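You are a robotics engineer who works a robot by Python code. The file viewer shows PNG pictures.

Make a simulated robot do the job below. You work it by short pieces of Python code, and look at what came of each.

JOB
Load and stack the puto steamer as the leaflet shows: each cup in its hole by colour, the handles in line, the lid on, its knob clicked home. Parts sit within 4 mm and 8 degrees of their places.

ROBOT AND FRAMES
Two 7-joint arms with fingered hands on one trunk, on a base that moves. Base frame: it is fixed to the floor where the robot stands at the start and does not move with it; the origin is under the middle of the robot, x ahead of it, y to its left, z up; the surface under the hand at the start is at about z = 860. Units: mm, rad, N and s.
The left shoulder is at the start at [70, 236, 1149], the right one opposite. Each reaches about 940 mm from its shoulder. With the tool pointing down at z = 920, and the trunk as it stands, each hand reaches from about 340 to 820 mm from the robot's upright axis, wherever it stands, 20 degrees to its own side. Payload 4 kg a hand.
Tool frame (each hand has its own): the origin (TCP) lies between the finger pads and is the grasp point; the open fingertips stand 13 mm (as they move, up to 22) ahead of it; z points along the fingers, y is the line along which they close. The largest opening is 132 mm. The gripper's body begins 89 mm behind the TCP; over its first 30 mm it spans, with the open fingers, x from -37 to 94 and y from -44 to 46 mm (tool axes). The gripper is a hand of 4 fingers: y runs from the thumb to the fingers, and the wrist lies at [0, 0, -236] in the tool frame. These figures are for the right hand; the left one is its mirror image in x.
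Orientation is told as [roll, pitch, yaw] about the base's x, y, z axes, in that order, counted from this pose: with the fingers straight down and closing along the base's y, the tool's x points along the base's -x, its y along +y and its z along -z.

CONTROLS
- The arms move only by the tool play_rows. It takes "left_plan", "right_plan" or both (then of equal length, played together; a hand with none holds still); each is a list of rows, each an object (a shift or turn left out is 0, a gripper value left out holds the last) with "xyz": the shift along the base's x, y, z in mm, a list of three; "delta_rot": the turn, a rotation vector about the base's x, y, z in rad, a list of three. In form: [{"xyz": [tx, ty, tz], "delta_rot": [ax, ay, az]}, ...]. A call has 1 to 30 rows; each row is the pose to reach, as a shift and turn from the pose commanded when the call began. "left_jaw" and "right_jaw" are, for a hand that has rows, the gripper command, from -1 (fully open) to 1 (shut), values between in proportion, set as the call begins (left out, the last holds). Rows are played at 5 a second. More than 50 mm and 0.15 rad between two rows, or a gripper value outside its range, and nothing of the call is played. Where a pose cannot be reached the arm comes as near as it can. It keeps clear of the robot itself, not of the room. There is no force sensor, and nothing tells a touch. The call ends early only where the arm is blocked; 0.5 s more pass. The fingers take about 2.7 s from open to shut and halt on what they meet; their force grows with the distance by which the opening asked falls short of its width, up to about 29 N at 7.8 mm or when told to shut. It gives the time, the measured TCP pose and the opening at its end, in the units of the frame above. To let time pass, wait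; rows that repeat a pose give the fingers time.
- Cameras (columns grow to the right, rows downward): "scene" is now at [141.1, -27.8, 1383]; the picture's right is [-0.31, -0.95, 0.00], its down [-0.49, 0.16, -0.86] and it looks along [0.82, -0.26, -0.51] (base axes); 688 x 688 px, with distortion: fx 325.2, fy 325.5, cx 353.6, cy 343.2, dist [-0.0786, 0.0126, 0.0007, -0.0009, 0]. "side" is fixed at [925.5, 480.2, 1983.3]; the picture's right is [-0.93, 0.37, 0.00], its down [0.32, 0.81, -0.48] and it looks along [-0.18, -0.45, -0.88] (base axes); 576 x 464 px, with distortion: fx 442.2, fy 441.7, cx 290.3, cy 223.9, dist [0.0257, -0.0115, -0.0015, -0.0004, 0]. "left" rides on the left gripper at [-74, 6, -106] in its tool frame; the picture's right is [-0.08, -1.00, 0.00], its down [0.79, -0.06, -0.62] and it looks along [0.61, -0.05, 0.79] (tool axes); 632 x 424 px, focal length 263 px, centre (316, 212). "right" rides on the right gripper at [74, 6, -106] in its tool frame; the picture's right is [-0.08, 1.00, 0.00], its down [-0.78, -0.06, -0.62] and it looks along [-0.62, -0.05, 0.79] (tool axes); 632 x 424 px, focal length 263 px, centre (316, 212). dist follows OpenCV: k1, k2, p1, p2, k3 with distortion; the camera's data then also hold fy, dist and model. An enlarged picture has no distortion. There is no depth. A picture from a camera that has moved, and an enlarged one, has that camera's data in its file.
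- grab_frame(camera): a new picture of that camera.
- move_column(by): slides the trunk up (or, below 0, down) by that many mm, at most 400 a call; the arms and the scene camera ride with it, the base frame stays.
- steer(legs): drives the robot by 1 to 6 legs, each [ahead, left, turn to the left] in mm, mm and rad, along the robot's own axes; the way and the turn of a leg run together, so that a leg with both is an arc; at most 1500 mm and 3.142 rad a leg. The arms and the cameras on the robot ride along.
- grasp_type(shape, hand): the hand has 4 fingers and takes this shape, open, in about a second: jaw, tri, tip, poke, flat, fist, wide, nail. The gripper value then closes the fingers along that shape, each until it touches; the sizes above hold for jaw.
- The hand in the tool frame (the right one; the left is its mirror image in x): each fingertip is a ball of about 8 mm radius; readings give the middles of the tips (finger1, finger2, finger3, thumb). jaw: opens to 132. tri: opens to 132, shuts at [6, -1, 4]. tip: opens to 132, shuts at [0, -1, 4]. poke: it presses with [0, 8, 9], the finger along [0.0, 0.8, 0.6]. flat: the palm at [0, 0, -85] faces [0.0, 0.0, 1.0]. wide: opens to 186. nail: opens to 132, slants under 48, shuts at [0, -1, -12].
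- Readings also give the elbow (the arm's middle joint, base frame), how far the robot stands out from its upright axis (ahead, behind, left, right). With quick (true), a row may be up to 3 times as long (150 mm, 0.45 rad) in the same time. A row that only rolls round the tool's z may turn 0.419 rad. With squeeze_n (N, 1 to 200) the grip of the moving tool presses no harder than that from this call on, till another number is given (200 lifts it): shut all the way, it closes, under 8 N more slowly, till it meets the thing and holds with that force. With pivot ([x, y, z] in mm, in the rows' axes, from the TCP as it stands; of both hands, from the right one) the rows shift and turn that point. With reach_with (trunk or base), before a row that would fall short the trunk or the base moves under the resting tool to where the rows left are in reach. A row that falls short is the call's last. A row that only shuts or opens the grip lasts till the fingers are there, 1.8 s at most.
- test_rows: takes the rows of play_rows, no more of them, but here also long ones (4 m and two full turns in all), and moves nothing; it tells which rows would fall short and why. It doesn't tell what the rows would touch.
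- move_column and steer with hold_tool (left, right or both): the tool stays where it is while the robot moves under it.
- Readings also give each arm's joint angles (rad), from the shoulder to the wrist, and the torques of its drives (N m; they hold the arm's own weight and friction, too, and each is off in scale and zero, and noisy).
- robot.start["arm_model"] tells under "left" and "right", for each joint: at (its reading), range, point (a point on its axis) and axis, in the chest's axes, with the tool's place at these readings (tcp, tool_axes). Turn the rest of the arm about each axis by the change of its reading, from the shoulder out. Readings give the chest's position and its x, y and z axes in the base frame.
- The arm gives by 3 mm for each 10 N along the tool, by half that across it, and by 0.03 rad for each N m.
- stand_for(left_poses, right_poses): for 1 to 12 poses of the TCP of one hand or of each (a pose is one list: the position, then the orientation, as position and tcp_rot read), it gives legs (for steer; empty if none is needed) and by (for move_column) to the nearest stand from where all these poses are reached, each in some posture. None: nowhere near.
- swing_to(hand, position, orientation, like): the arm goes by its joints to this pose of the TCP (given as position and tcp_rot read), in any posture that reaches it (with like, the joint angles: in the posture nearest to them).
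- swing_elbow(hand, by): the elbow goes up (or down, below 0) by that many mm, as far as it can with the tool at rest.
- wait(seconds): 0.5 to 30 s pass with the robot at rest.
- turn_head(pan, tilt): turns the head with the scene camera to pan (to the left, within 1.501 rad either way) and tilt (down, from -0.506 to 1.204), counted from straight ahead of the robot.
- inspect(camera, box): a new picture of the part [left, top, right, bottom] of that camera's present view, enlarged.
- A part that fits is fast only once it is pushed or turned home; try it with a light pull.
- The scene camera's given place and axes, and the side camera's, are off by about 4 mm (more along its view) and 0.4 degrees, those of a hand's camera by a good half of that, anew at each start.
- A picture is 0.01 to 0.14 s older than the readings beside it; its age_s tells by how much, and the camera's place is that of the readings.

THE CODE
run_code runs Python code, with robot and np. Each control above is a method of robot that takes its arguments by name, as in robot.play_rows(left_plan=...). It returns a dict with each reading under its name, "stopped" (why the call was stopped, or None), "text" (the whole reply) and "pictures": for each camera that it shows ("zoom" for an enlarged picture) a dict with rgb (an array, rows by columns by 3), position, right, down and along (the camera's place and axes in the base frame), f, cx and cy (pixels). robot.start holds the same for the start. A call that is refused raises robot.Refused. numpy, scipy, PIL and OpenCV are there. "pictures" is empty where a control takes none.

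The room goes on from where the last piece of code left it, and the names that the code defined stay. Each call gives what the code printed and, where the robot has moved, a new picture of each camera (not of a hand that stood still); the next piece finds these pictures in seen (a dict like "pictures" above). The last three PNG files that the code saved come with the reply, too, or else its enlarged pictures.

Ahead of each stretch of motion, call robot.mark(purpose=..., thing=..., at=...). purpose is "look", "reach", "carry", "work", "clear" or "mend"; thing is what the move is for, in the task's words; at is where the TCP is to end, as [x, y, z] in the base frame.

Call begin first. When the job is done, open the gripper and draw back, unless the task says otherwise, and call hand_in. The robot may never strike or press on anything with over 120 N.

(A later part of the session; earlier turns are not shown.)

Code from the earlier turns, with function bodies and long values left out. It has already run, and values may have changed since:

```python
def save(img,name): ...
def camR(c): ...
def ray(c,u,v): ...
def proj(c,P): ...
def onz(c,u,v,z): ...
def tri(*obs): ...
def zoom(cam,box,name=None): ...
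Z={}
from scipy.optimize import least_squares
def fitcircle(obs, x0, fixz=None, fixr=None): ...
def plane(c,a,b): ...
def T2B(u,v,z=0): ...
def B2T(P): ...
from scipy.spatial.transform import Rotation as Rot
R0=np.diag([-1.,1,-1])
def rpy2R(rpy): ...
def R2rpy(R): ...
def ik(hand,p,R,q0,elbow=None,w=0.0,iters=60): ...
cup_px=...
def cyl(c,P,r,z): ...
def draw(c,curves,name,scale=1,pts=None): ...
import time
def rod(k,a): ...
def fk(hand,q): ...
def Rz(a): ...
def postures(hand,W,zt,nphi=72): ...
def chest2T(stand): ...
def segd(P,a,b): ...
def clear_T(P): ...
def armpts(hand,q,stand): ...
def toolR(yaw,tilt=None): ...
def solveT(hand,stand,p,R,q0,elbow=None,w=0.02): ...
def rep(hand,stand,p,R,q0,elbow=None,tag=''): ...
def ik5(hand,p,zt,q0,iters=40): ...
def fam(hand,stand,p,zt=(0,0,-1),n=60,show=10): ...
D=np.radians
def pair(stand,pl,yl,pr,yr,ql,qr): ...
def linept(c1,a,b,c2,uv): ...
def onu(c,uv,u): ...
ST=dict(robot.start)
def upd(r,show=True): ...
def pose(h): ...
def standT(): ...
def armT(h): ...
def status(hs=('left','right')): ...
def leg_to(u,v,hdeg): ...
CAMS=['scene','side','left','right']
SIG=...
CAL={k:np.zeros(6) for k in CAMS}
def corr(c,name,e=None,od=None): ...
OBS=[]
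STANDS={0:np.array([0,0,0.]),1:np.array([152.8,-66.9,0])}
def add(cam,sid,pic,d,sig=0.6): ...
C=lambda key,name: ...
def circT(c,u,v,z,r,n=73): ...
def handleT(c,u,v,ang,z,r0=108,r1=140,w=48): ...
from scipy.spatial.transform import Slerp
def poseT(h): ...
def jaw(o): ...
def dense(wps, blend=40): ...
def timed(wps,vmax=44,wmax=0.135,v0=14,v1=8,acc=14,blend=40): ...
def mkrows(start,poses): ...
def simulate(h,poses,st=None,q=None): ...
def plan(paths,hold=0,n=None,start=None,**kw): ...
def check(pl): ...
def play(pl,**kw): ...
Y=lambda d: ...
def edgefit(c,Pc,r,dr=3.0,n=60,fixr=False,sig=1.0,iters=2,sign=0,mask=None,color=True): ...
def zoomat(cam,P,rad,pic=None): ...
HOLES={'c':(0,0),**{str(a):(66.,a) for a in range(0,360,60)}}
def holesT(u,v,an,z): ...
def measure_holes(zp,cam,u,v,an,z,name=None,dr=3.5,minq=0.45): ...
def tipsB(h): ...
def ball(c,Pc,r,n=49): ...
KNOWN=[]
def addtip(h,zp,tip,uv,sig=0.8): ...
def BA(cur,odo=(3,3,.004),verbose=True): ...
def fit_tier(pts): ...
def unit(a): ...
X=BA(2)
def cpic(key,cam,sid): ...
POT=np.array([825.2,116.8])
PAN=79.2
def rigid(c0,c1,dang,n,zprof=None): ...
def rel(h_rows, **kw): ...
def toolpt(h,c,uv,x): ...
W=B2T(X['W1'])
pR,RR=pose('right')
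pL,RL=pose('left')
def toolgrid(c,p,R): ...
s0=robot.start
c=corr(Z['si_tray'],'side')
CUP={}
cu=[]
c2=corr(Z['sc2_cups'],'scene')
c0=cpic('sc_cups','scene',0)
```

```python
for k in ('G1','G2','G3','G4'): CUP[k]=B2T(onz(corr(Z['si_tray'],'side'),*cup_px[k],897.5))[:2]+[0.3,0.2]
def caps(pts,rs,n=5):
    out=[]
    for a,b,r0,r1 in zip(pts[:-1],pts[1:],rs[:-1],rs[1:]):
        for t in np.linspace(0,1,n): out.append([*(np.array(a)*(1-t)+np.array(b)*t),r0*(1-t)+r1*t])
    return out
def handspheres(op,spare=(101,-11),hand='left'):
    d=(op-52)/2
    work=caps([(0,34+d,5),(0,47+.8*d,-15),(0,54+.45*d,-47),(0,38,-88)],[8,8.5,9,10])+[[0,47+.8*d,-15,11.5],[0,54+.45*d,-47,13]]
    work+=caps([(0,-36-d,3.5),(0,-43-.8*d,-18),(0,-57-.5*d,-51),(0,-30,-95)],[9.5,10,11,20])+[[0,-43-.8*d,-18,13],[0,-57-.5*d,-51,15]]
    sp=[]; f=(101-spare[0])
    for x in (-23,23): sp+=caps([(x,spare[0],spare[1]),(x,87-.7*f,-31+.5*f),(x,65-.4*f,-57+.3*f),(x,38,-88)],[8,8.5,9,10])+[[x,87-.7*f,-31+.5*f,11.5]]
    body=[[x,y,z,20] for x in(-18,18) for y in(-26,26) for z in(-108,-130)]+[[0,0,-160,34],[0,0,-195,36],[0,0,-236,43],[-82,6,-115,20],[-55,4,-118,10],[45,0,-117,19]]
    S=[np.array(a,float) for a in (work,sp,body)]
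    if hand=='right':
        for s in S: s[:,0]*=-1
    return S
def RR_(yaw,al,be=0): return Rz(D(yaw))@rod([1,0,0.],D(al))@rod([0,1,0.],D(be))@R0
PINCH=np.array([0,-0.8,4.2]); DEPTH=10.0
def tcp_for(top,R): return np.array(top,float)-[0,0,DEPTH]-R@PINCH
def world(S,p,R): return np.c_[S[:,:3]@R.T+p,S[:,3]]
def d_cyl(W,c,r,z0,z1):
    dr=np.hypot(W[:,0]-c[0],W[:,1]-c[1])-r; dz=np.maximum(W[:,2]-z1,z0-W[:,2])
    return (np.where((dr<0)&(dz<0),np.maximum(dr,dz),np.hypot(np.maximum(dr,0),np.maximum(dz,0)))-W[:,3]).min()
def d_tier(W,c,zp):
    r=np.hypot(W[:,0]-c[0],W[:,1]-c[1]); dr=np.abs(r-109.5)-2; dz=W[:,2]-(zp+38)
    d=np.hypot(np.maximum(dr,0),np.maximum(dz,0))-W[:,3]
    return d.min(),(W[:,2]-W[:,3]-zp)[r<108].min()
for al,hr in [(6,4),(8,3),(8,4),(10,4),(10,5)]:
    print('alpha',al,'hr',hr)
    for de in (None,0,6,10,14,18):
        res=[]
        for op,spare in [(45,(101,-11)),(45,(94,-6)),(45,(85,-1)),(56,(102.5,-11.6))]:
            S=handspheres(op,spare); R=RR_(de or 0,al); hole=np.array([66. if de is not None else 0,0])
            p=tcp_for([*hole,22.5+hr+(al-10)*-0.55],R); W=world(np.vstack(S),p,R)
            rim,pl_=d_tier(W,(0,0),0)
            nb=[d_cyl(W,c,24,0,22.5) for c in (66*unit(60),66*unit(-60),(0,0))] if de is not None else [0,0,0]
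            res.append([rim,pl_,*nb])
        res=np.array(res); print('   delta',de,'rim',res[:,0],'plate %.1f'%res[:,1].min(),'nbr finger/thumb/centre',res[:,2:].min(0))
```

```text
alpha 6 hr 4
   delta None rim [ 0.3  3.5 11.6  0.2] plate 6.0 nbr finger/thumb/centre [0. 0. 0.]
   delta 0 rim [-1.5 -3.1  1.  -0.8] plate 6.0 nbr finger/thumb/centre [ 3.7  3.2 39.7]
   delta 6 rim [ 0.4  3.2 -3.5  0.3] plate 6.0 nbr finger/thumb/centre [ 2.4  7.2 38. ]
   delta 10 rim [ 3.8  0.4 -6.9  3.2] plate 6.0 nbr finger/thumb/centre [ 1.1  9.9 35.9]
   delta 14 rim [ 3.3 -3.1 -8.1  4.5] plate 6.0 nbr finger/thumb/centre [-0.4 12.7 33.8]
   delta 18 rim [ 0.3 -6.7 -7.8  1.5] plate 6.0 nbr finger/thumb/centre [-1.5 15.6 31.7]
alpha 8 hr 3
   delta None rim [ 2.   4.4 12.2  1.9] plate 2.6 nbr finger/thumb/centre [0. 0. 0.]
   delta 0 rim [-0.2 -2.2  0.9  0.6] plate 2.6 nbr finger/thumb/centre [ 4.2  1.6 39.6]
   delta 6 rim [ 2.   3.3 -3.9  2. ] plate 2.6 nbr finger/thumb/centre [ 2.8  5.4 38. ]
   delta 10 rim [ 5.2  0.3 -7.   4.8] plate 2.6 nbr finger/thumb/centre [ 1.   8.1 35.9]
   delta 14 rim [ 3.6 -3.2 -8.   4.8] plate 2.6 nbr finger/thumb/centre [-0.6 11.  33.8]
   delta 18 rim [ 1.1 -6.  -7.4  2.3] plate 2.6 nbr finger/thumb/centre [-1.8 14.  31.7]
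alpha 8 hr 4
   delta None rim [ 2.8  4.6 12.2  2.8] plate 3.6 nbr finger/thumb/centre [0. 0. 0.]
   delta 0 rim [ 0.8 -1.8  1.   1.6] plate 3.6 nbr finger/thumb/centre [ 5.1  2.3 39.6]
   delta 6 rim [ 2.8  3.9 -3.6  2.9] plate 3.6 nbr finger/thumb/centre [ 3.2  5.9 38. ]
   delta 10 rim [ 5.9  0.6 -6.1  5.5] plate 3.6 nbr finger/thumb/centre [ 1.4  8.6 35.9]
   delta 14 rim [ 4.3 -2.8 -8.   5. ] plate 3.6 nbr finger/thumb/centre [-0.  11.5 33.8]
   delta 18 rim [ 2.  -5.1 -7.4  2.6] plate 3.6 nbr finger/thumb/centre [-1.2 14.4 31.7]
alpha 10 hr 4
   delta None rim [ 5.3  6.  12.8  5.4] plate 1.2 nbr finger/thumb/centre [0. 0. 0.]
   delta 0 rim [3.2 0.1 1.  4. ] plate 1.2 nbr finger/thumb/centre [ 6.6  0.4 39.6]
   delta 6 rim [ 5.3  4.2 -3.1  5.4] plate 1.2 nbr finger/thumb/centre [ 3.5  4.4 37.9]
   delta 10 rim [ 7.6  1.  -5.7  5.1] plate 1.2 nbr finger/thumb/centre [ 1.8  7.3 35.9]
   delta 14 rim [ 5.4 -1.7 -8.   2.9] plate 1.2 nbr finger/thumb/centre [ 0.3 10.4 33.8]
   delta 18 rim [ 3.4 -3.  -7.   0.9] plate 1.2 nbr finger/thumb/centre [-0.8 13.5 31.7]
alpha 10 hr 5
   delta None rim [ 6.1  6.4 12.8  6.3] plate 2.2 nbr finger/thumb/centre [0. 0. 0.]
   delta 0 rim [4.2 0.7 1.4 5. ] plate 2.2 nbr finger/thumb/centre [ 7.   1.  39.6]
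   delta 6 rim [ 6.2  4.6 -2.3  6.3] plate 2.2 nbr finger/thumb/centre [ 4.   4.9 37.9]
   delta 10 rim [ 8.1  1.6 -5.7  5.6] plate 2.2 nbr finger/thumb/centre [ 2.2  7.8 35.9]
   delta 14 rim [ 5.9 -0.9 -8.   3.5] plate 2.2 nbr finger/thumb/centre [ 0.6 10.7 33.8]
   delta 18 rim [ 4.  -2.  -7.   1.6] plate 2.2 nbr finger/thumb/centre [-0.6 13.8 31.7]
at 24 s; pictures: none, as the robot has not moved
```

```python
AL=10.; ZTOP=897.7
def pick_clear(k,yaw,present,op=58,detail=False):
    R=RR_(yaw,AL); p=tcp_for([*CUP[k],ZTOP],R); W=world(np.vstack(handspheres(op,(102.5,-11.6))),p,R)
    dc=min([d_cyl(W,CUP[j],24 if j!='K' else 17,865,ZTOP if j!='K' else 887) for j in present if j!=k]+[99])
    dl,ds,dw=clear_T(W[:,:3]); dl=(dl-W[:,3]).min(); dw=(1078-W[:,0]-W[:,3]).min()
    e=np.minimum(np.minimum(np.abs(W[:,0]-1040),np.abs(W[:,0]-812)),np.minimum(np.abs(W[:,1]-349),np.abs(W[:,1]-704)))
    dt=(np.hypot(np.maximum(e-3,0),np.maximum(W[:,2]-875,0))-W[:,3]).min()
    return (dc,dl,dw,dt) if detail else min(dc,dl/2,dw/2,dt+2)
yaws=np.arange(-30,271,15); print('   ',yaws)
for k in CUP:
    if k!='K': print(k,np.array([int(round(pick_clear(k,y,list(CUP)))) for y in yaws]))
for k in ('Y1','W4'):
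    for y in (30,45,60,120,135,150): print(k,y,np.array(pick_clear(k,y,list(CUP),detail=True)))
```

```text
[-30 -15   0  15  30  45  60  75  90 105 120 135 150 165 180 195 210 225 240 255 270]
Y1 [  1  -5  -8  -8  -6  -1   4  -1  -3   0   4   7  -3  -9 -11  -9   0  -4 -10 -12 -11]
W1 [  2  -2  -5  -1   2   7  -2  -9 -11  -8   1   9  -3  -9 -11  -9   0   3  -7 -11 -11]
W2 [ 12   8   7   8   6  -2  -7 -11 -11  -5  -3  -2   6   4   0   0   2   7   1  -4  -4]
P1 [ -3  -9 -11  -9  -7  -2   3  -1  -3   0   3   6  -2  -9 -11  -9   0  -5 -10 -13 -11]
P2 [ -3  -9 -11  -9   0  10  -2  -9 -11  -8   1  10  -2  -9 -11  -9   0  11   6  -1  -3]
G1 [ -2  -9 -11 -10  -7  -2   2  -2  -4   0   2   6  -3  -9 -11  -8   1  -6 -11 -13 -12]
W3 [ -2  -9 -11  -9   0   9  -2  -9 -11  -8   1   9  -3  -9 -11  -9   0  11  -1  -9 -11]
G2 [  1  -7 -10  -5   4  -2  -3  -9 -11  -8  -3  -2  -2  -9 -11  -8   1   8   6  -1  -3]
P3 [ -3  -9 -11 -11  -9  -4   1  -1  -3  -1   1   4  -2  -9 -11  -9   0  -7 -12 -15 -13]
Y2 [ -3  -9 -11  -9   0  10  -2  -9 -11  -8   1  10  -2  -9 -11  -9   0   7  -2  -9 -11]
Y3 [ -2  -9 -11  -8   1  -1  -4  -9 -11  -8  -4  -1  -6 -11 -14 -10  -2   9   6  -1  -3]
W4 [ -3  -9 -12 -12 -10  -5   0  -2  -3  -2   0   3   5  -2  -4  -1   1  -8 -13 -15 -14]
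G3 [ -2  -9 -11  -9   0  10  -1  -9 -11  -8   1   9   4  -2  -4  -1   4   9   0  -9 -11]
G4 [ -6 -11 -14 -10  -2   1  -4  -9 -11 -10  -4   1   1  -6  -7  -4   4  11   7  -1  -5]
Y1 30 [  7.1 143.9 -11.8  -1.2]
Y1 45 [ 15.5 127.3  -1.7   3.3]
Y1 60 [  6.1 116.5   7.8   4.7]
Y1 120 [  8.1 116.5   7.8   4.7]
Y1 135 [  9.3 127.3  14.3  10.2]
Y1 150 [ -2.5 143.9  18.1  11.2]
W4 30 [ -0.  151.5 -19.2  10.6]
W4 45 [ 12.  134.6  -9.1   3.5]
W4 60 [  6.3 123.8   0.4  -1. ]
W4 120 [  8.1 123.8   0.4  -1. ]
W4 135 [ 15.4 134.6   6.9   3.5]
W4 150 [  5.8 151.2  10.7   2.9]
at 24 s; pictures: none, as the robot has not moved
```

```python
PICKY={'Y1':137,'P1':137,'G1':137,'P3':137,'W4':140,'W1':133,'P2':135,'W3':135,'Y2':135,'G3':137,'W2':150,'G2':225,'Y3':225,'G4':225}
PLACEY={'c':135,'300':26.7,'0':86.7,'60':146.7,'120':206.7,'180':71.7,'240':131.7}
def reach_path(h,st,q,pa,Ra,pb,Rb,n=8):
    sl=Slerp([0,1],Rot.from_matrix([Ra,Rb]))
    for t in np.linspace(0,1,n+1)[1:]:
        q,ep,er=solveT(h,st,pa+(pb-pa)*t,sl(t).as_matrix(),q)
    return q,ep
def evalstand(st,verbose=False):
    p0=np.array([830,140,1040.]);Ra=RR_(110,AL); q0,ep,er=solveT('left',st,p0,Ra,np.array(ST['left_joint angles']),elbow=[300,300,200]); worst=[0,1e9,1e9,0]
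    Rc,tc_=chest2T(st); S=Rc@np.array([66.5,235.4,0])+tc_
    items=[(k,tcp_for([*CUP[k],ZTOP],RR_(y,AL)),RR_(y,AL)) for k,y in PICKY.items() if k in('Y1','W4','P3','W2','G2','G4','G3')]
    for zp in (958,1008):
        items+=[(k+'@%d'%zp,tcp_for(holesT(*POT,PAN,zp+22.5+(4 if zp<1000 else 35))[k],RR_(y,AL)),RR_(y,AL)) for k,y in PLACEY.items() if k in('300','180','240','120')]
    for k,p,R in items:
        q,ep=reach_path('left',st,q0,p0,Ra,p,R); P=armpts('left',q,st); dl,ds,dw=clear_T(P); L=np.linalg.norm(P[-1]-S)
        if verbose: print('  ',k,'err %.0f reach %.0f leaf %.0f shelf %.0f'%(ep,L,dl.min(),ds.min()),np.round(q,2).tolist(),P[7].round())
        worst=[max(worst[0],ep),min(worst[1],dl.min()),min(worst[2],ds.min()),max(worst[3],L)]
    print(np.round([st[0],st[1],np.degrees(st[2]),st[3]]),'err %.0f leaf %.0f shelf %.0f reach %.0f'%tuple(worst))
for st in [(170,380,-45,1269),(170,420,-50,1269),(170,420,-60,1269),(170,460,-60,1269),(170,420,-50,1310)]:
    evalstand((st[0],st[1],D(st[2]),st[3]),verbose=(st==(170,420,-50,1269)))
```

```text
[ 170.  380.  -45. 1269.] err 33 leaf 51 shelf 77 reach 668
   Y1 err 0 reach 651 leaf 149 shelf 160 [1.76, 0.87, -2.57, 0.77, -0.95, 0.84, 0.19] [ 741.  503. 1288.]
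   P3 err 0 reach 656 leaf 129 shelf 176 [1.7, 1.12, -2.57, 0.58, -1.11, 0.91, -0.29] [ 735.  587. 1265.]
   W4 err 2 reach 668 leaf 94 shelf 208 [1.46, 1.1, -2.57, 0.29, -1.11, 1.15, -0.39] [ 733.  585. 1225.]
   G3 err 0 reach 608 leaf 124 shelf 179 [2.18, 1.51, -2.57, 0.94, -1.36, 0.41, -0.45] [ 688.  706. 1271.]
   W2 err 0 reach 513 leaf 135 shelf 168 [2.17, 1.3, -2.57, 1.6, -1.05, 0.28, 0.63] [ 713.  652. 1310.]
   G2 err 0 reach 462 leaf 66 shelf 212 [2.43, 1.89, -2.38, 1.76, -1.46, -0.24, 1.6] [ 626.  767. 1189.]
   G4 err 0 reach 494 leaf 75 shelf 212 [2.05, 2.03, -1.98, 1.62, -1.43, -0.15, 1.26] [ 571.  812. 1199.]
   300@958 err 36 reach 638 leaf 189 shelf 151 [1.82, 0.27, -2.57, 0.72, -1.23, 0.93, -1.39] [ 666.  312. 1330.]
   120@958 err 0 reach 527 leaf 183 shelf 157 [1.89, 0.64, -2.06, 1.52, -1.15, 0.17, 2.22] [ 717.  420. 1350.]
   180@958 err 27 reach 649 leaf 194 shelf 177 [1.68, 0.04, -2.57, 0.36, -1.37, 1.15, -0.69] [ 615.  252. 1283.]
   240@958 err 0 reach 665 leaf 173 shelf 149 [1.76, 0.25, -2.57, 0.55, -1.0, 1.04, 0.55] [ 665.  306. 1309.]
   300@1008 err 17 reach 630 leaf 229 shelf 80 [1.91, 0.25, -2.57, 0.62, -1.47, 0.9, -1.61] [ 658.  311. 1359.]
   120@1008 err 0 reach 525 leaf 231 shelf 152 [2.04, 0.62, -2.05, 1.51, -1.26, 0.29, 2.21] [ 705.  427. 1393.]
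   180@1008 err 43 reach 638 leaf 241 shelf 121 [1.84, 0.05, -2.57, 0.46, -1.47, 1.2, -0.74] [ 613.  259. 1339.]
   240@1008 err 17 reach 651 leaf 211 shelf 80 [1.81, 0.17, -2.57, 0.36, -1.33, 1.17, 0.26] [ 645.  286. 1326.]
[ 170.  420.  -50. 1269.] err 43 leaf 66 shelf 80 reach 668
[ 170.  420.  -60. 1269.] err 7 leaf 81 shelf 61 reach 669
[ 170.  460.  -60. 1269.] err 39 leaf 66 shelf 70 reach 657
[ 170.  420.  -50. 1310.] err 39 leaf 75 shelf 73 reach 680
at 24 s; pictures: none, as the robot has not moved
```

```python
for v in (340,370,400):
    for h in (-52,-60,-68):
        for z in (1269,1320):
            evalstand((166,v,D(h),z))
```

```text
[ 166.  340.  -52. 1269.] err 2 leaf 49 shelf 58 reach 698
[ 166.  340.  -52. 1320.] err 4 leaf 66 shelf 51 reach 708
[ 166.  340.  -60. 1269.] err 4 leaf 84 shelf 49 reach 701
[ 166.  340.  -60. 1320.] err 11 leaf 74 shelf 42 reach 708
[ 166.  340.  -68. 1269.] err 34 leaf 93 shelf 44 reach 696
[ 166.  340.  -68. 1320.] err 49 leaf 92 shelf 38 reach 693
[ 166.  370.  -52. 1269.] err 6 leaf 48 shelf 63 reach 688
[ 166.  370.  -52. 1320.] err 0 leaf 70 shelf 58 reach 700
[ 166.  370.  -60. 1269.] err 4 leaf 87 shelf 53 reach 689
[ 166.  370.  -60. 1320.] err 0 leaf 70 shelf 46 reach 702
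[ 166.  370.  -68. 1269.] err 21 leaf 93 shelf 45 reach 697
[ 166.  370.  -68. 1320.] err 28 leaf 93 shelf 40 reach 690
[ 166.  400.  -52. 1269.] err 29 leaf 49 shelf 70 reach 677
[ 166.  400.  -52. 1320.] err 14 leaf 72 shelf 65 reach 691
[ 166.  400.  -60. 1269.] err 6 leaf 87 shelf 58 reach 679
[ 166.  400.  -60. 1320.] err 0 leaf 66 shelf 52 reach 691
[ 166.  400.  -68. 1269.] err 13 leaf 91 shelf 49 reach 685
[ 166.  400.  -68. 1320.] err 11 leaf 84 shelf 42 reach 692
at 24 s; pictures: none, as the robot has not moved
```

```python
pL,_=poseT('left'); pR,_=poseT('right')
pl=plan({'left':[((pL[0],pL[1]+2,1012),Y(79.2),15),((872,290,1025),RR_(100,5))],'right':[((pR[0],pR[1]-2,1012),Y(79.2),15),((790,-35,1045),Y(79.2))]},v0=10,v1=10)
if check(pl):
    r=play(pl,left_jaw=jaw(59),right_jaw=jaw(66)); status()
    # check of the drive with the left hand held in place
    p,R=poseT('left'); q=np.array(ST['left_joint angles']); s0=np.array(standT()); s1=np.array([166,395,D(-58),s0[3]])
    for t in np.linspace(0,1,9)[1:]:
        st=s0+(s1-s0)*t; st[0]-=36*4*t*(1-t); q,ep,er=solveT('left',st,p,R,q); P=armpts('left',q,st); dl,ds,dw=clear_T(P)
        print(np.round(q,2).tolist(),'err %.0f leaf %.0f shelf %.0f'%(ep,dl.min(),ds.min()),P[7].round())
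```

```text
sim left leaf 161 shelf 82 wall 180 err 0 q end [1.9, 0.51, -2.26, 0.84, -1.47, 0.61, -0.96]
  sim right leaf 315 shelf 144 wall 271 err 0 q end [2.04, -0.29, -2.38, 0.93, -1.0, 0.91, -0.29]
  arm gap 224
  rows 6 every row is in reach
t 25.9 stand u 168 v 36 h -12.0 chest 1269
  left [ 872.7  292.4 1026.2] rpyT [  4.9  -0.1 100.3] open 58.2 q [1.98, 0.53, -2.35, 0.96, -1.38, 0.66, -0.86] elb [ 606.  345. 1371.] leaf 204 shelf 81 wall 184
  right [ 789.3  -33.8 1045.6] rpyT [-0.2  0.1 79.3] open 64.7 q [2.04, -0.26, -2.31, 0.96, -1.07, 0.84, -0.32] elb [ 507. -161. 1400.] leaf 363 shelf 144 wall 288
[1.97, 0.58, -2.36, 0.94, -1.39, 0.65, -0.82] err 0 leaf 205 shelf 82 [ 613.  360. 1368.]
[1.99, 0.66, -2.33, 1.0, -1.4, 0.6, -0.74] err 0 leaf 205 shelf 80 [ 622.  387. 1369.]
[2.02, 0.75, -2.32, 1.07, -1.42, 0.55, -0.66] err 0 leaf 205 shelf 78 [ 633.  413. 1369.]
[2.06, 0.85, -2.31, 1.14, -1.43, 0.51, -0.58] err 0 leaf 205 shelf 76 [ 648.  439. 1368.]
[2.1, 0.94, -2.3, 1.22, -1.45, 0.46, -0.5] err 0 leaf 205 shelf 74 [ 665.  465. 1365.]
[2.16, 1.03, -2.32, 1.3, -1.47, 0.42, -0.41] err 0 leaf 205 shelf 73 [ 685.  488. 1362.]
[2.26, 1.11, -2.4, 1.39, -1.46, 0.4, -0.31] err 0 leaf 205 shelf 71 [ 707.  509. 1362.]
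[2.39, 1.18, -2.51, 1.48, -1.46, 0.38, -0.21] err 0 leaf 205 shelf 70 [ 731.  529. 1362.]
at 26 s; pictures: scene, right, left, side
```

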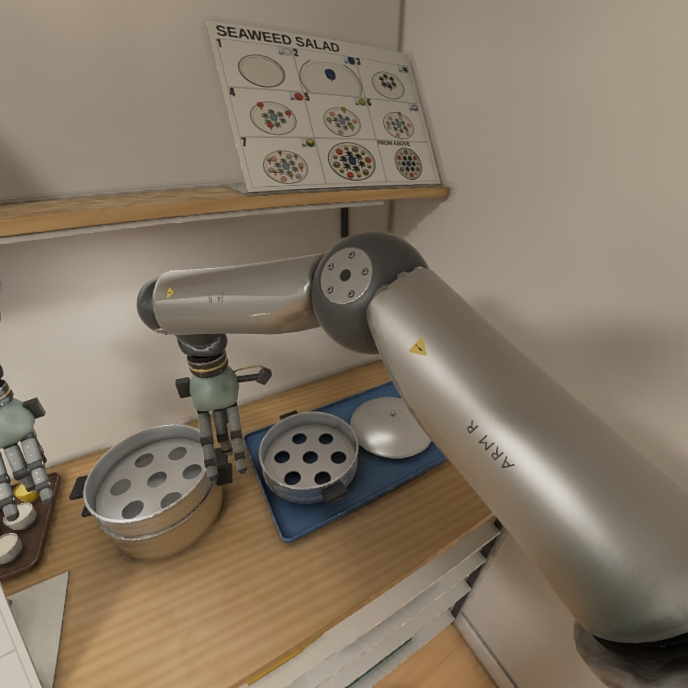

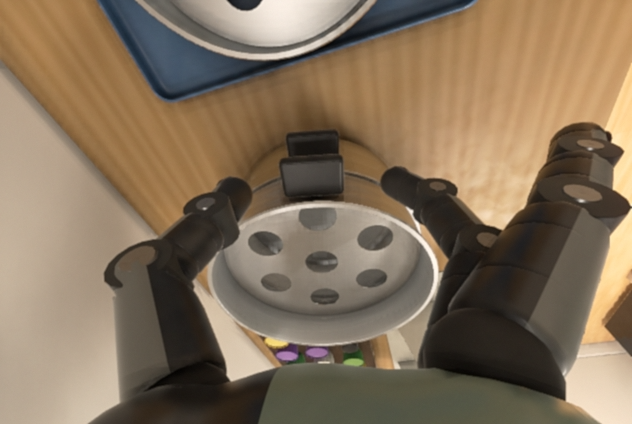

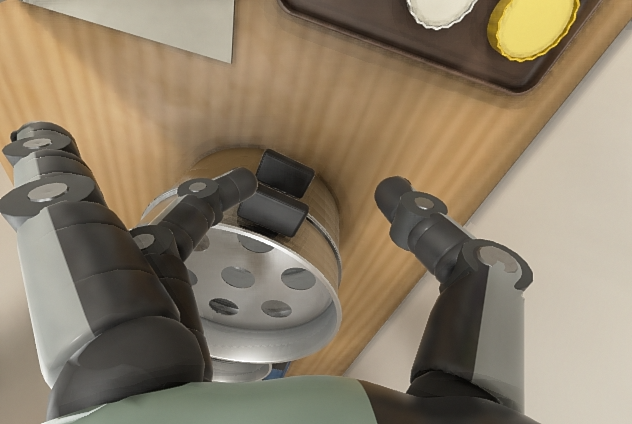

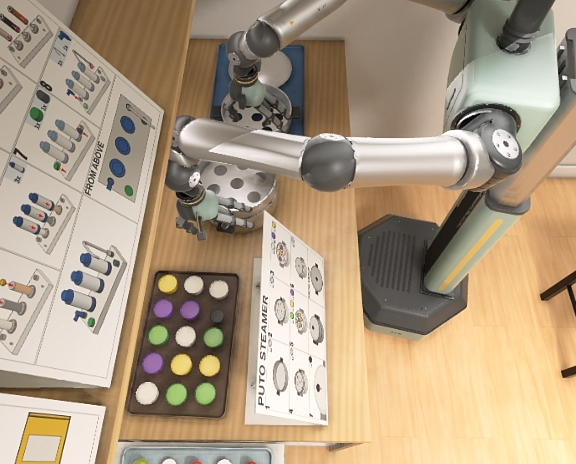

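```python
for cam in ('scene','right','left'):
    zp=zoomat(cam,T2B(*POT,958),135 if cam=='scene' else 115)
    if cam=='scene': save(zp['rgb'],'o1.png')
    o,px=measure_holes(zp,cam,826,115,PAN,958,None); print(cam,fit_tier(o)); add(cam,2,zp,{'t_'+k:v for k,v in px.items()},0.5)
robot.mark(purpose='reach',thing='yellow cup for the middle hole',at=T2B(*CUP['Y1'],892).round().tolist())
lg=leg_to(164,395,-58); print(lg)
r=upd(robot.steer(legs=[lg],hold_tool='left')); status()
```

```text
scene c [825.3 114.2] d [-0.7 -0.8] r 18.3 q 0.93 rms 0.14
    scene 0 [838.1 178.9] d [-0.3 -1. ] r 18.4 q 0.97 rms 0.15
    scene 60 [775.7 157.6] d [-0.3 -0.5] r 18.4 q 0.95 rms 0.12
    scene 120 [763.  93.] d [-0.6 -0.3] r 18.5 q 0.65 rms 0.11
    scene 180 [812.7  49.7] d [-1.  -0.5] r 18.4 q 1.00 rms 0.12
    scene 240 [874.9  70.9] d [-1.  -0.9] r 18.4 q 0.88 rms 0.15
    scene 300 [887.9 135.6] d [-0.4 -1.1] r 18.5 q 0.80 rms 0.13
scene (array([825.4, 114.3]), np.float64(78.85905929826868), np.float64(958.0), np.float64(0.15992810517764866), np.float64(0.9983450963781149))
    right c [823.4 114.4] d [-2.6 -0.6] r 18.2 q 0.93 rms 0.15
    right 0 [836.1 179.2] d [-2.3 -0.6] r 18.3 q 0.78 rms 0.17
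    right 60 [773.7 157.8] d [-2.3 -0.3] r 18.2 q 0.68 rms 0.12
    right 120 [761.   93.1] d [-2.7 -0.2] r 18.3 q 1.00 rms 0.15
    right 180 [810.8  50.1] d [-2.8 -0.1] r 18.4 q 0.62 rms 0.17
    right 240 [873.1  71.2] d [-2.8 -0.7] r 18.3 q 0.92 rms 0.13
    right 300 [885.8 136. ] d [-2.5 -0.7] r 18.4 q 0.87 rms 0.16
right (array([823.4, 114.5]), np.float64(78.94785311412812), np.float64(958.0), np.float64(0.34154201459097067), np.float64(0.9984433498665382))
    left c [825.2 117.8] d [-0.8  2.8] r 18.5 q 0.93 rms 0.17
    left 0 [838. 182.] d [-0.3  2.2] r 18.3 q 0.60 rms 0.20
    left 60 [776.6 162. ] d [0.6 3.9] r 17.7 q 0.47 rms 0.20
    left 120 [763.6  97.1] d [-0.1  3.8] r 17.8 q 0.45 rms 0.17
    left 180 [812.2  53.8] d [-1.5  3.7] r 17.9 q 0.67 rms 0.19
    left 240 [874.5  74.1] d [-1.5  2.3] r 18.4 q 0.85 rms 0.15
    left 300 [887.4 138.7] d [-1.  2.] r 18.5 q 0.97 rms 0.14
left (array([825.2, 118. ]), np.float64(78.36618002091367), np.float64(958.0), np.float64(0.7400601349729641), np.float64(0.9931682079571663))
[-214.90191649244252, 299.8035695916962, -0.8019900478554354]
t 33.8 stand u 163 v 400 h -57.7 chest 1269
  left [ 874.   299.2 1026.1] rpyT [  4.9  -0.1 100.4] open 58.2 q [2.41, 1.19, -2.51, 1.5, -1.48, 0.37, -0.21] elb [ 730.  538. 1360.] leaf 206 shelf 68 wall 181
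  right [ 551.1  -97.  1046.6] rpyT [-0.3  0.  33.7] open 64.7 q [2.04, -0.26, -2.31, 0.96, -1.07, 0.84, -0.32] elb [ 262.   17. 1400.] leaf 440 shelf 338 wall 495
at 34 s; pictures: scene, right, left, side, o1.png
```

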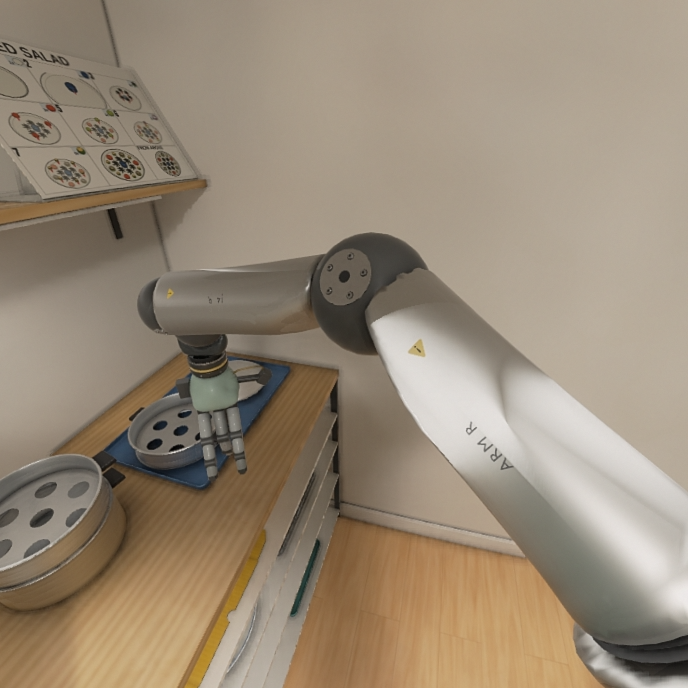

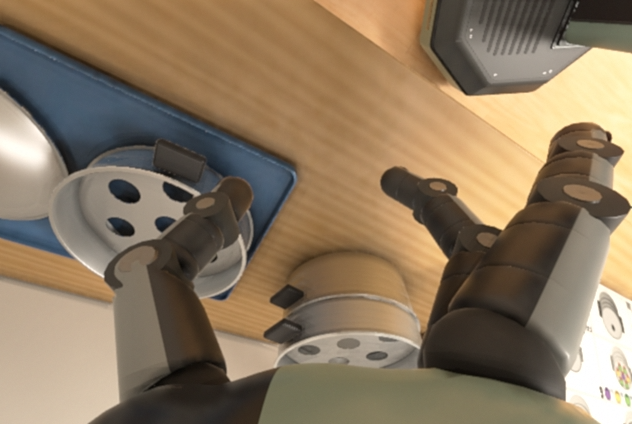

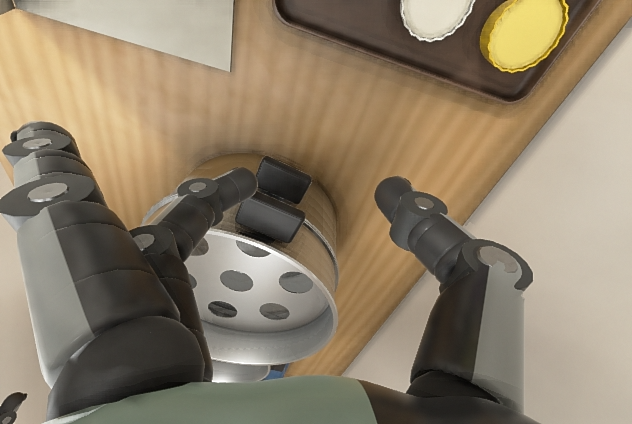

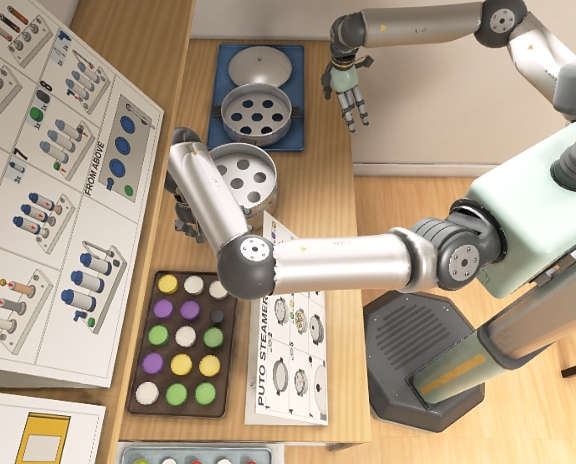

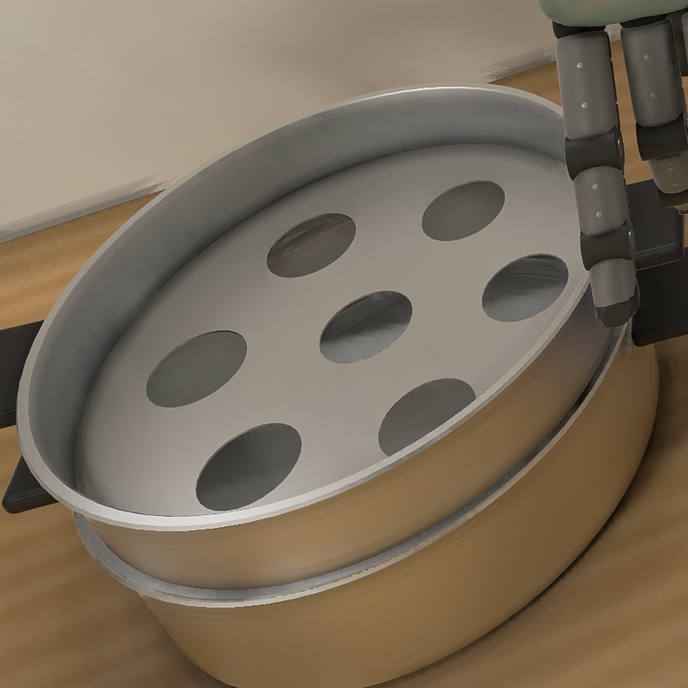

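```python
robot.mark(purpose='look',thing='holes of the first tier',at=np.round(ST['left_position']).tolist())
r=upd(robot.turn_head(pan=0.62,tilt=0.62))
STANDS[3]=np.array([*ST['robot x, y, heading'][:2],0])
for cam in ('scene','left','side'):
    zp=zoomat(cam,T2B(*POT,957),135 if cam=='scene' else 115)
    o,px=measure_holes(zp,cam,825,115.5,79,957,'o_%s.png'%cam); print(cam,fit_tier(o)); add(cam,3,zp,{'t_'+k:v for k,v in px.items()},0.5)
zp=zoomat('side',T2B(789,-191,889),125)
o,px=measure_holes(zp,'side',789,-190.5,0.5,889,None); print(fit_tier(o)); add('side',3,zp,{'b_'+k:v for k,v in px.items()},0.5)
zp=zoomat('scene',T2B(789,-191,889),125)
o,px=measure_holes(zp,'scene',789,-190.5,0.5,889,None); print(fit_tier(o)); add('scene',3,zp,{'b_'+k:v for k,v in px.items()},0.5)
X=BA(3,verbose=2)
for t in 'tb': print(t,fit_tier({k[2:]:B2T(v) for k,v in X.items() if k.startswith(t+'_')}))
print(B2T(X['Y1']),B2T(X['W1']))
```

```text
scene c [827.6 114.5] d [ 2.6 -1. ] r 18.4 q 1.00 rms 0.11
    scene 0 [840.3 179.3] d [ 2.7 -1. ] r 18.5 q 1.00 rms 0.09
    scene 60 [778.1 157.9] d [ 2.9 -0.9] r 18.4 q 0.60 rms 0.08
    scene 120 [765.3  93.2] d [ 2.7 -0.8] r 18.4 q 0.72 rms 0.11
    scene 180 [814.9  49.8] d [ 2.5 -0.9] r 18.5 q 1.00 rms 0.10
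    scene 240 [877.3  71.1] d [ 2.5 -1.1] r 18.5 q 0.80 rms 0.10
    scene 300 [890.  135.9] d [ 2.6 -1.1] r 18.5 q 0.82 rms 0.13
scene (array([827.6, 114.5]), np.float64(78.87630360965046), np.float64(957.0), np.float64(0.15408273947730322), np.float64(0.9991789125602413))
    left c [824.8 114.3] d [-0.2 -1.2] r 18.5 q 0.90 rms 0.16
    left 0 [837.8 179.8] d [ 0.2 -0.5] r 18.7 q 0.48 rms 0.17
    left 60 [775.5 158.4] d [ 0.3 -0.4] r 18.0 q 0.45 rms 0.14
    left 120 [763.2  93.4] d [ 0.6 -0.6] r 17.4 q 0.43 rms 0.17
    left 180 [811.8  49.3] d [-0.6 -1.4] r 18.4 q 0.77 rms 0.20
    left 240 [874.6  70.2] d [-0.2 -2. ] r 18.6 q 0.82 rms 0.16
    left 300 [887.7 135.4] d [ 0.3 -1.5] r 18.6 q 0.90 rms 0.13
left (array([824.9, 114.3]), np.float64(78.61610298344688), np.float64(957.0), np.float64(0.8041101759154117), np.float64(1.0079499704450774))
    side c [825.2 115.4] d [ 0.2 -0.1] r 18.5 q 1.00 rms 0.09
    side 0 [836.  180.5] d [-1.6  0.2] r 16.8 q 0.35 rms 0.19
    side 60 [775.7 159. ] d [0.5 0.2] r 18.5 q 1.00 rms 0.10
    side 120 [762.7  94.2] d [0.1 0.2] r 18.5 q 1.00 rms 0.09
    side 180 [812.3  50.6] d [-0.1 -0.1] r 18.4 q 1.00 rms 0.10
    side 240 [874.8  71.8] d [-0.  -0.4] r 18.5 q 0.62 rms 0.11
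    side 300 [891.  138.9] d [3.6 1.9] r 17.5 q 0.33 rms 0.23
side (array([825.2, 115.4]), np.float64(78.66454490324014), np.float64(957.0), np.float64(0.03875927379667843), np.float64(1.0001876357542359))
    side c [ 789.  -188.5] d [-0.  2.] r 18.3 q 1.00 rms 0.10
    side 0 [ 854.8 -188. ] d [-0.2  2. ] r 18.3 q 1.00 rms 0.09
    side 60 [ 821.5 -131.2] d [-0.   1.9] r 18.3 q 0.80 rms 0.13
    side 120 [ 755.6 -131.6] d [0.1 2. ] r 18.3 q 0.65 rms 0.08
    side 180 [ 723.1 -188.9] d [0.1 2.1] r 18.3 q 1.00 rms 0.10
    side 240 [ 756.5 -245.8] d [0.  2.2] r 18.3 q 1.00 rms 0.13
    side 300 [ 822.3 -245.3] d [-0.2  2.1] r 18.2 q 0.80 rms 0.13
(array([ 789. , -188.5]), np.float64(0.437228872635935), np.float64(889.0), np.float64(0.1547900705684242), np.float64(0.9979239459567466))
    scene c [ 790.  -189.9] d [1.  0.6] r 18.3 q 0.98 rms 0.10
    scene 0 [ 855.8 -189.1] d [0.8 0.9] r 18.3 q 1.00 rms 0.14
    scene 60 [ 822.1 -132.5] d [0.6 0.5] r 18.3 q 1.00 rms 0.09
    scene 120 [ 756.4 -133.2] d [0.9 0.4] r 18.4 q 0.48 rms 0.11
    scene 180 [ 724.4 -190.7] d [1.4 0.4] r 18.3 q 0.58 rms 0.11
    scene 240 [ 757.8 -247.3] d [1.3 0.7] r 18.3 q 0.98 rms 0.12
    scene 300 [ 823.5 -246.5] d [1.  0.8] r 18.4 q 0.75 rms 0.14
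(array([ 790. , -189.9]), np.float64(0.6901308915998005), np.float64(889.0), np.float64(0.3799286735923033), np.float64(0.9966776941289079))
scene [ 2.5 -0.4  1.2] [-0.11, 0.23, -0.38]
side [1.6 3.6 0.4] [-0.14, 0.25, 0.11]
left [0.7 1.4 1.2] [0.07, -0.09, -0.1]
right [ 1.4  3.3 -2.4] [0.28, -0.26, 0.28]
stand 0 [-0.2 -0.1] 0.07
stand 1 [-0.2 -2.1] -0.02
stand 2 [-0.1 -0.7] -0.08
stand 3 [0. 0.] -0.0
  res scene 0 [0.2 0.4 0.3 0.  0.2]
  res side 0 [0.1 0.3 0.4 0.3 0.4 0.5 0.5 0.7]
  res right 0 [0.4 0.6 0.4 0.4]
  res scene 0 [1.3]
  res scene 1 [1.9]
  res scene 1 [0.4 0.4 0.7 0.6 0.3 0.6]
  res right 1 [1.2 0.8]
  res scene 0 [0.7 0.3]
  res side 0 [0.6 0.2]
  res scene 0 [1.1 1.7 1.5 0.7]
  res side 0 [0.5 0.5 0.4 0.5]
  res right 0 [1.5 1.3 1.2 0.3]
  res left 1 [0.3 0.4 0.4 0.4 0.3 0.3 0.1]
  res right 1 [0.7 0.7 0.6 0.8 0.6 0.6 0.4]
  res left 2 [0.1 0.  0.1 0.2 0.  0.2 0.3]
  res right 2 [0.2 0.3 0.6 0.1 0.2 0.4]
  res side 2 [0.1 0.3 0.6 0.2 0.  0.2 0.1]
  res scene 2 [0.  0.1 0.1 0.2 0.1 0.  0.1]
  res scene 2 [0.7 0.3]
  res scene 2 [0.2 0.4 0.3 0.3 0.2 0.1 0.2]
  res right 2 [0.3 0.4 0.6 0.5 0.2 0.1 0.4]
  res left 2 [0.3 0.2 0.6 0.3 0.3 0.3]
  res scene 3 [0.1 0.1 0.3 0.2 0.1 0.1 0.2]
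  res left 3 [0.3 0.4 0.4 0.4 0.1]
  res side 3 [0.1 0.1 0.2 0.1 0.3]
  res side 3 [0.  0.1 0.1 0.1 0.1 0.1 0. ]
  res scene 3 [0.  0.1 0.1 0.1 0.1 0.1 0.1]
  res left tip [-0.3 -0.3]
  res left tip [ 0.6 -0.3]
  res right tip [0.1 1.4]
  res right tip [0.9 1.2]
t (array([824.7, 112.4]), np.float64(78.54325343537141), np.float64(955.8837648032494), np.float64(0.46107717390680136), np.float64(1.0038783249901615))
b (array([ 788.3, -194.9]), np.float64(0.3645893215307694), np.float64(884.8614204898253), np.float64(0.147586965286564), np.float64(1.0018084328887755))
[990.7 387.  896.3] [923.1 388.7 896.7]
at 35 s; pictures: scene, side, o_scene.png, o_left.png, o_side.png
```

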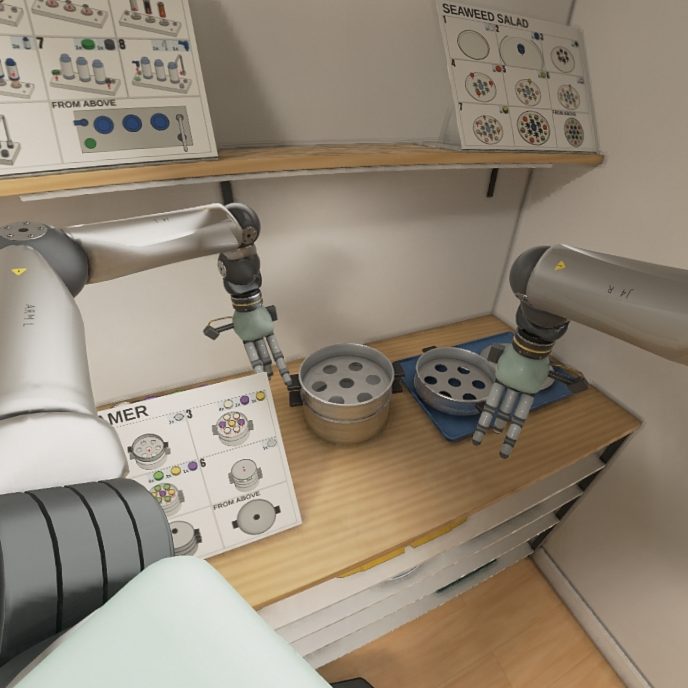

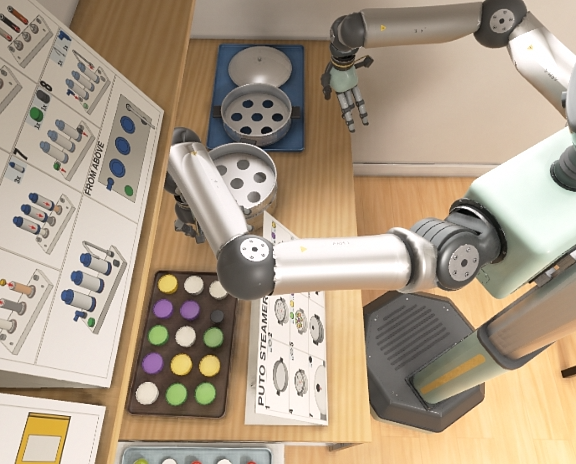

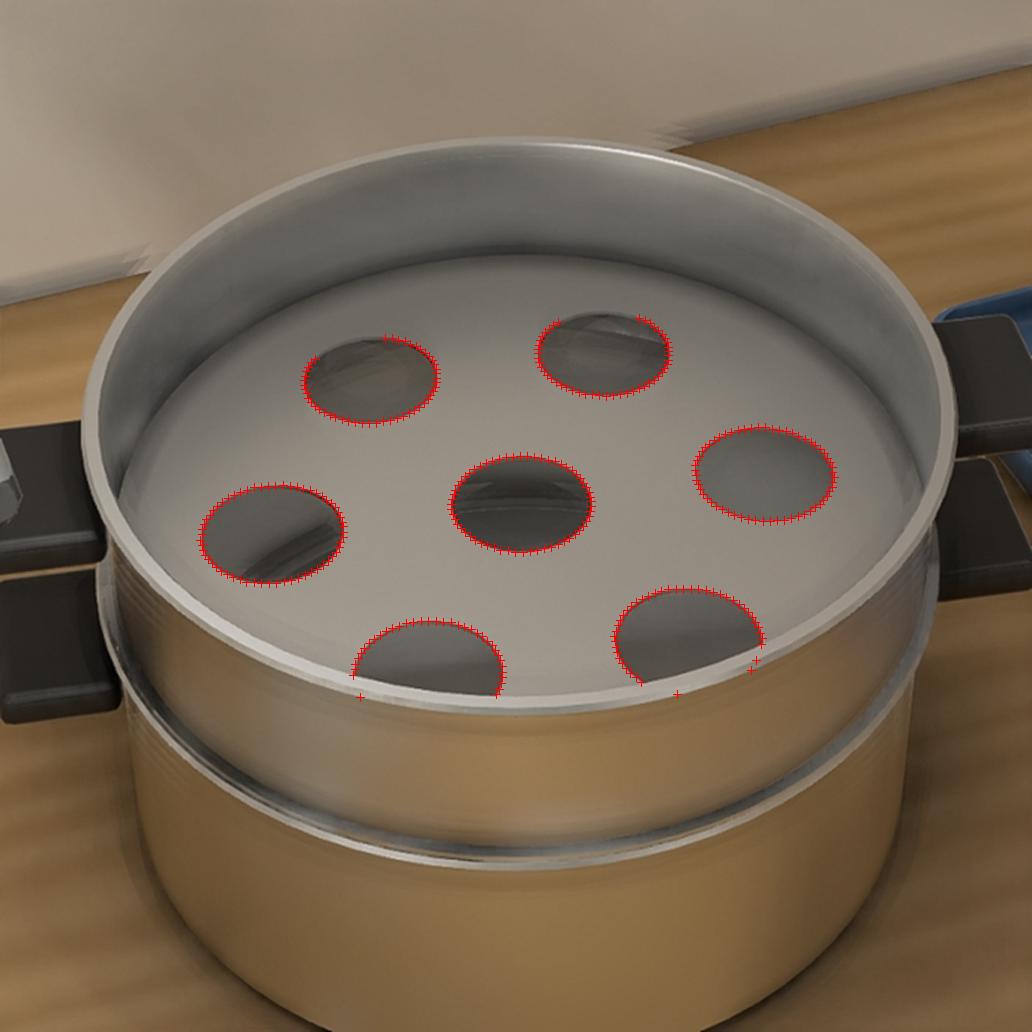

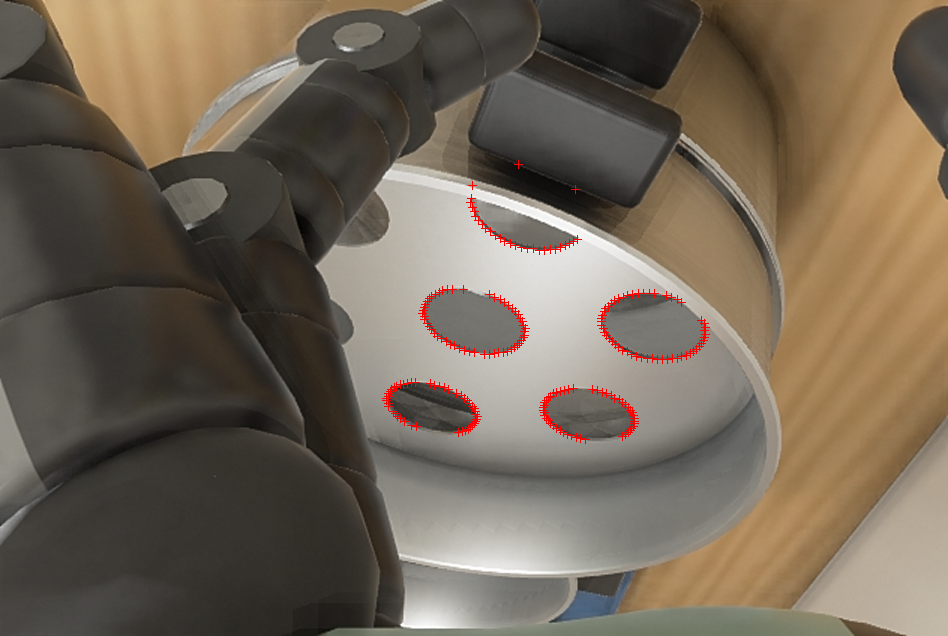

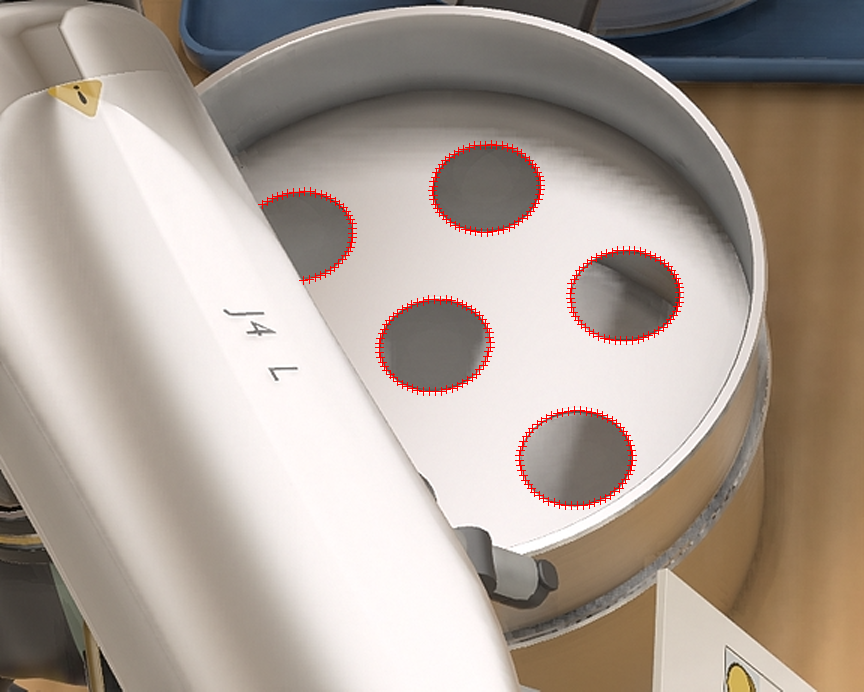

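```python
from scipy.sparse import lil_matrix
NUI={'scene':(1.5,1.5,1.5,.002,.002,.002),'side':(.01,.01,.01,1e-5,1e-5,1e-5),'left':(.8,.8,.8,.0025,.0025,.0025),'right':(.8,.8,.8,.0025,.0025,.0025)}
def BA(cur,odo=(3,3,.004),verbose=True):
    names=sorted({o[0] for o in OBS}); names=[n for n in names if sum(o[0]==n for o in OBS)>1]
    obs=[o for o in OBS if o[0] in names]
    X0=np.array([tri(*[(o[3],o[4],o[5]) for o in obs if o[0]==n])[0] for n in names])
    sids=sorted(STANDS); groups={}
    for o in obs: groups.setdefault(id(o[3]),[]).append(o)
    G=[(g[0][1],g[0][2],g[0][3],[names.index(o[0]) for o in g],np.array([o[4:6] for o in g]),np.array([o[6] for o in g])) for g in groups.values()]
    keys=sorted({(g[0],tuple(np.round(g[2]['position'],1))) for g in G}); gi=[keys.index((g[0],tuple(np.round(g[2]['position'],1)))) for g in G]
    n1=24+3*len(sids); n2=n1+6*len(keys)
    pairs=[]
    for t in sorted({n.split('_')[0] for n in names if '_' in n}):
        ks=[k for k in HOLES if t+'_'+k in names]; H=holesT(0,0,0,0)
        pairs+=[(names.index(t+'_'+a),names.index(t+'_'+b),np.linalg.norm(H[a]-H[b])) for i,a in enumerate(ks) for b in ks[i+1:]]
    pa=np.array([p[0] for p in pairs]);pb=np.array([p[1] for p in pairs]);pd=np.array([p[2] for p in pairs])
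    def un(x):
        cal={k:x[6*i:6*i+6]*np.array(SIG[k]) for i,k in enumerate(CAMS)}
        od={s:x[24+3*i:27+3*i]*np.array(odo) for i,s in enumerate(sids)}
        return cal,od,X0+x[n2:].reshape(-1,3)
    def res(x,full=False):
        cal,od,X=un(x); out=[x[:n2],od[cur]/np.array(odo)*100,(np.linalg.norm(X[pa]-X[pb],axis=1)-pd)/1.0]; info=[]
        for (cam,sid,pic,ix,uv,sg),j in zip(G,gi):
            c=corr(pic,cam,cal[cam]+x[n1+6*j:n1+6*j+6]*np.array(NUI[cam]),None if cam=='side' else (STANDS[sid],od[sid]))
            P=X[ix]; dep=(P-c['position'])@c['along']
            e=(proj(c,P)-uv)*(dep/c['f'])[:,None]
            out.append((e/(0.6*sg[:,None])).ravel()); info.append((cam,sid,np.sqrt((e**2).sum(1))))
        for cam,pic,P,uv,sg in KNOWN:
            c=corr(pic,cam,cal[cam]); e=(proj(c,P)[0]-uv)*((P-c['position'])@c['along'])/c['f']; out.append(e/sg); info.append((cam,'tip',e))
        return info if full else np.concatenate(out)
    s=least_squares(res,np.zeros(n2+X0.size),loss='soft_l1',f_scale=2.5,max_nfev=12)
    cal,od,X=un(s.x); CAL.update(cal); globals()['OD']=od
    if verbose:
        for k in CAMS: print(k,cal[k][:3],np.degrees(cal[k][3:]).round(2).tolist())
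        for k in sids: print('stand',k,od[k][:2],round(np.degrees(od[k][2]),2))
        if verbose>1:
            for cam,sid,e in res(s.x,True): print('  res',cam,sid,e)
    return dict(zip(names,X))
t0=time.time(); X=BA(3); print(time.time()-t0)
for t in 'ahtb': print(t,fit_tier({k[2:]:B2T(v) for k,v in X.items() if k.startswith(t+'_')}),np.array([v[2] for k,v in X.items() if k.startswith(t+'_')]))
print(B2T(X['Y1']),B2T(X['W1']),[B2T(X[k]) for k in ('ph1','ph2','ph3','ph4','stud')])
```

```text
scene [4.3 0.4 1.6] [0.16, -0.14, -0.31]
side [3.6 0.6 1.5] [-0.27, 0.04, -0.07]
left [0.7 0.8 0.4] [-0.09, 0.03, -0.27]
right [-0.3  3.5 -0.9] [-0.16, 0.06, 0.15]
stand 0 [-0.2 -0.9] 0.01
stand 1 [ 2.3 -0.3] -0.02
stand 2 [ 1.3 -0.6] -0.05
stand 3 [ 0. -0.] -0.0
12.769946098327637
a (array([ 791.8, -191.8]), np.float64(0.5875258340652447), np.float64(939.1827414019564), np.float64(0.12994843439162196), np.float64(0.999980179423757)) [939.1 939.3 939.3 939.1 938.9 939.3 939.3]
h (array([813.1, 117.3]), np.float64(24.871284891144388), np.float64(992.452976521076), np.float64(0.7603335882856044), np.float64(0.9976523980327804)) [991.6 992.4 994.3 992.6 992.  991.9 992.4]
t (array([826.9, 115.2]), np.float64(78.8607201945687), np.float64(958.8306626144142), np.float64(0.14077042571761922), np.float64(1.000280100722086)) [958.8 958.6 959.  959.1 959.  958.5 958.9]
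b (array([ 792.2, -190.8]), np.float64(0.7158010338934991), np.float64(887.9610050478502), np.float64(0.0972010045236118), np.float64(1.0002718755286417)) [888.3 888.  887.7 887.5 887.8 888.4 888. ]
[990.2 390.1 903.6] [922.9 391.5 903.6] [array([824.3, -25.1, 929.7]), array([779. , -16.4, 932.1]), array([874.5, 247.2, 932.4]), array([829.2, 255.2, 933.8]), array([ 795.1, -428.8,  917. ])]
at 35 s; pictures: none, as the robot has not moved
```

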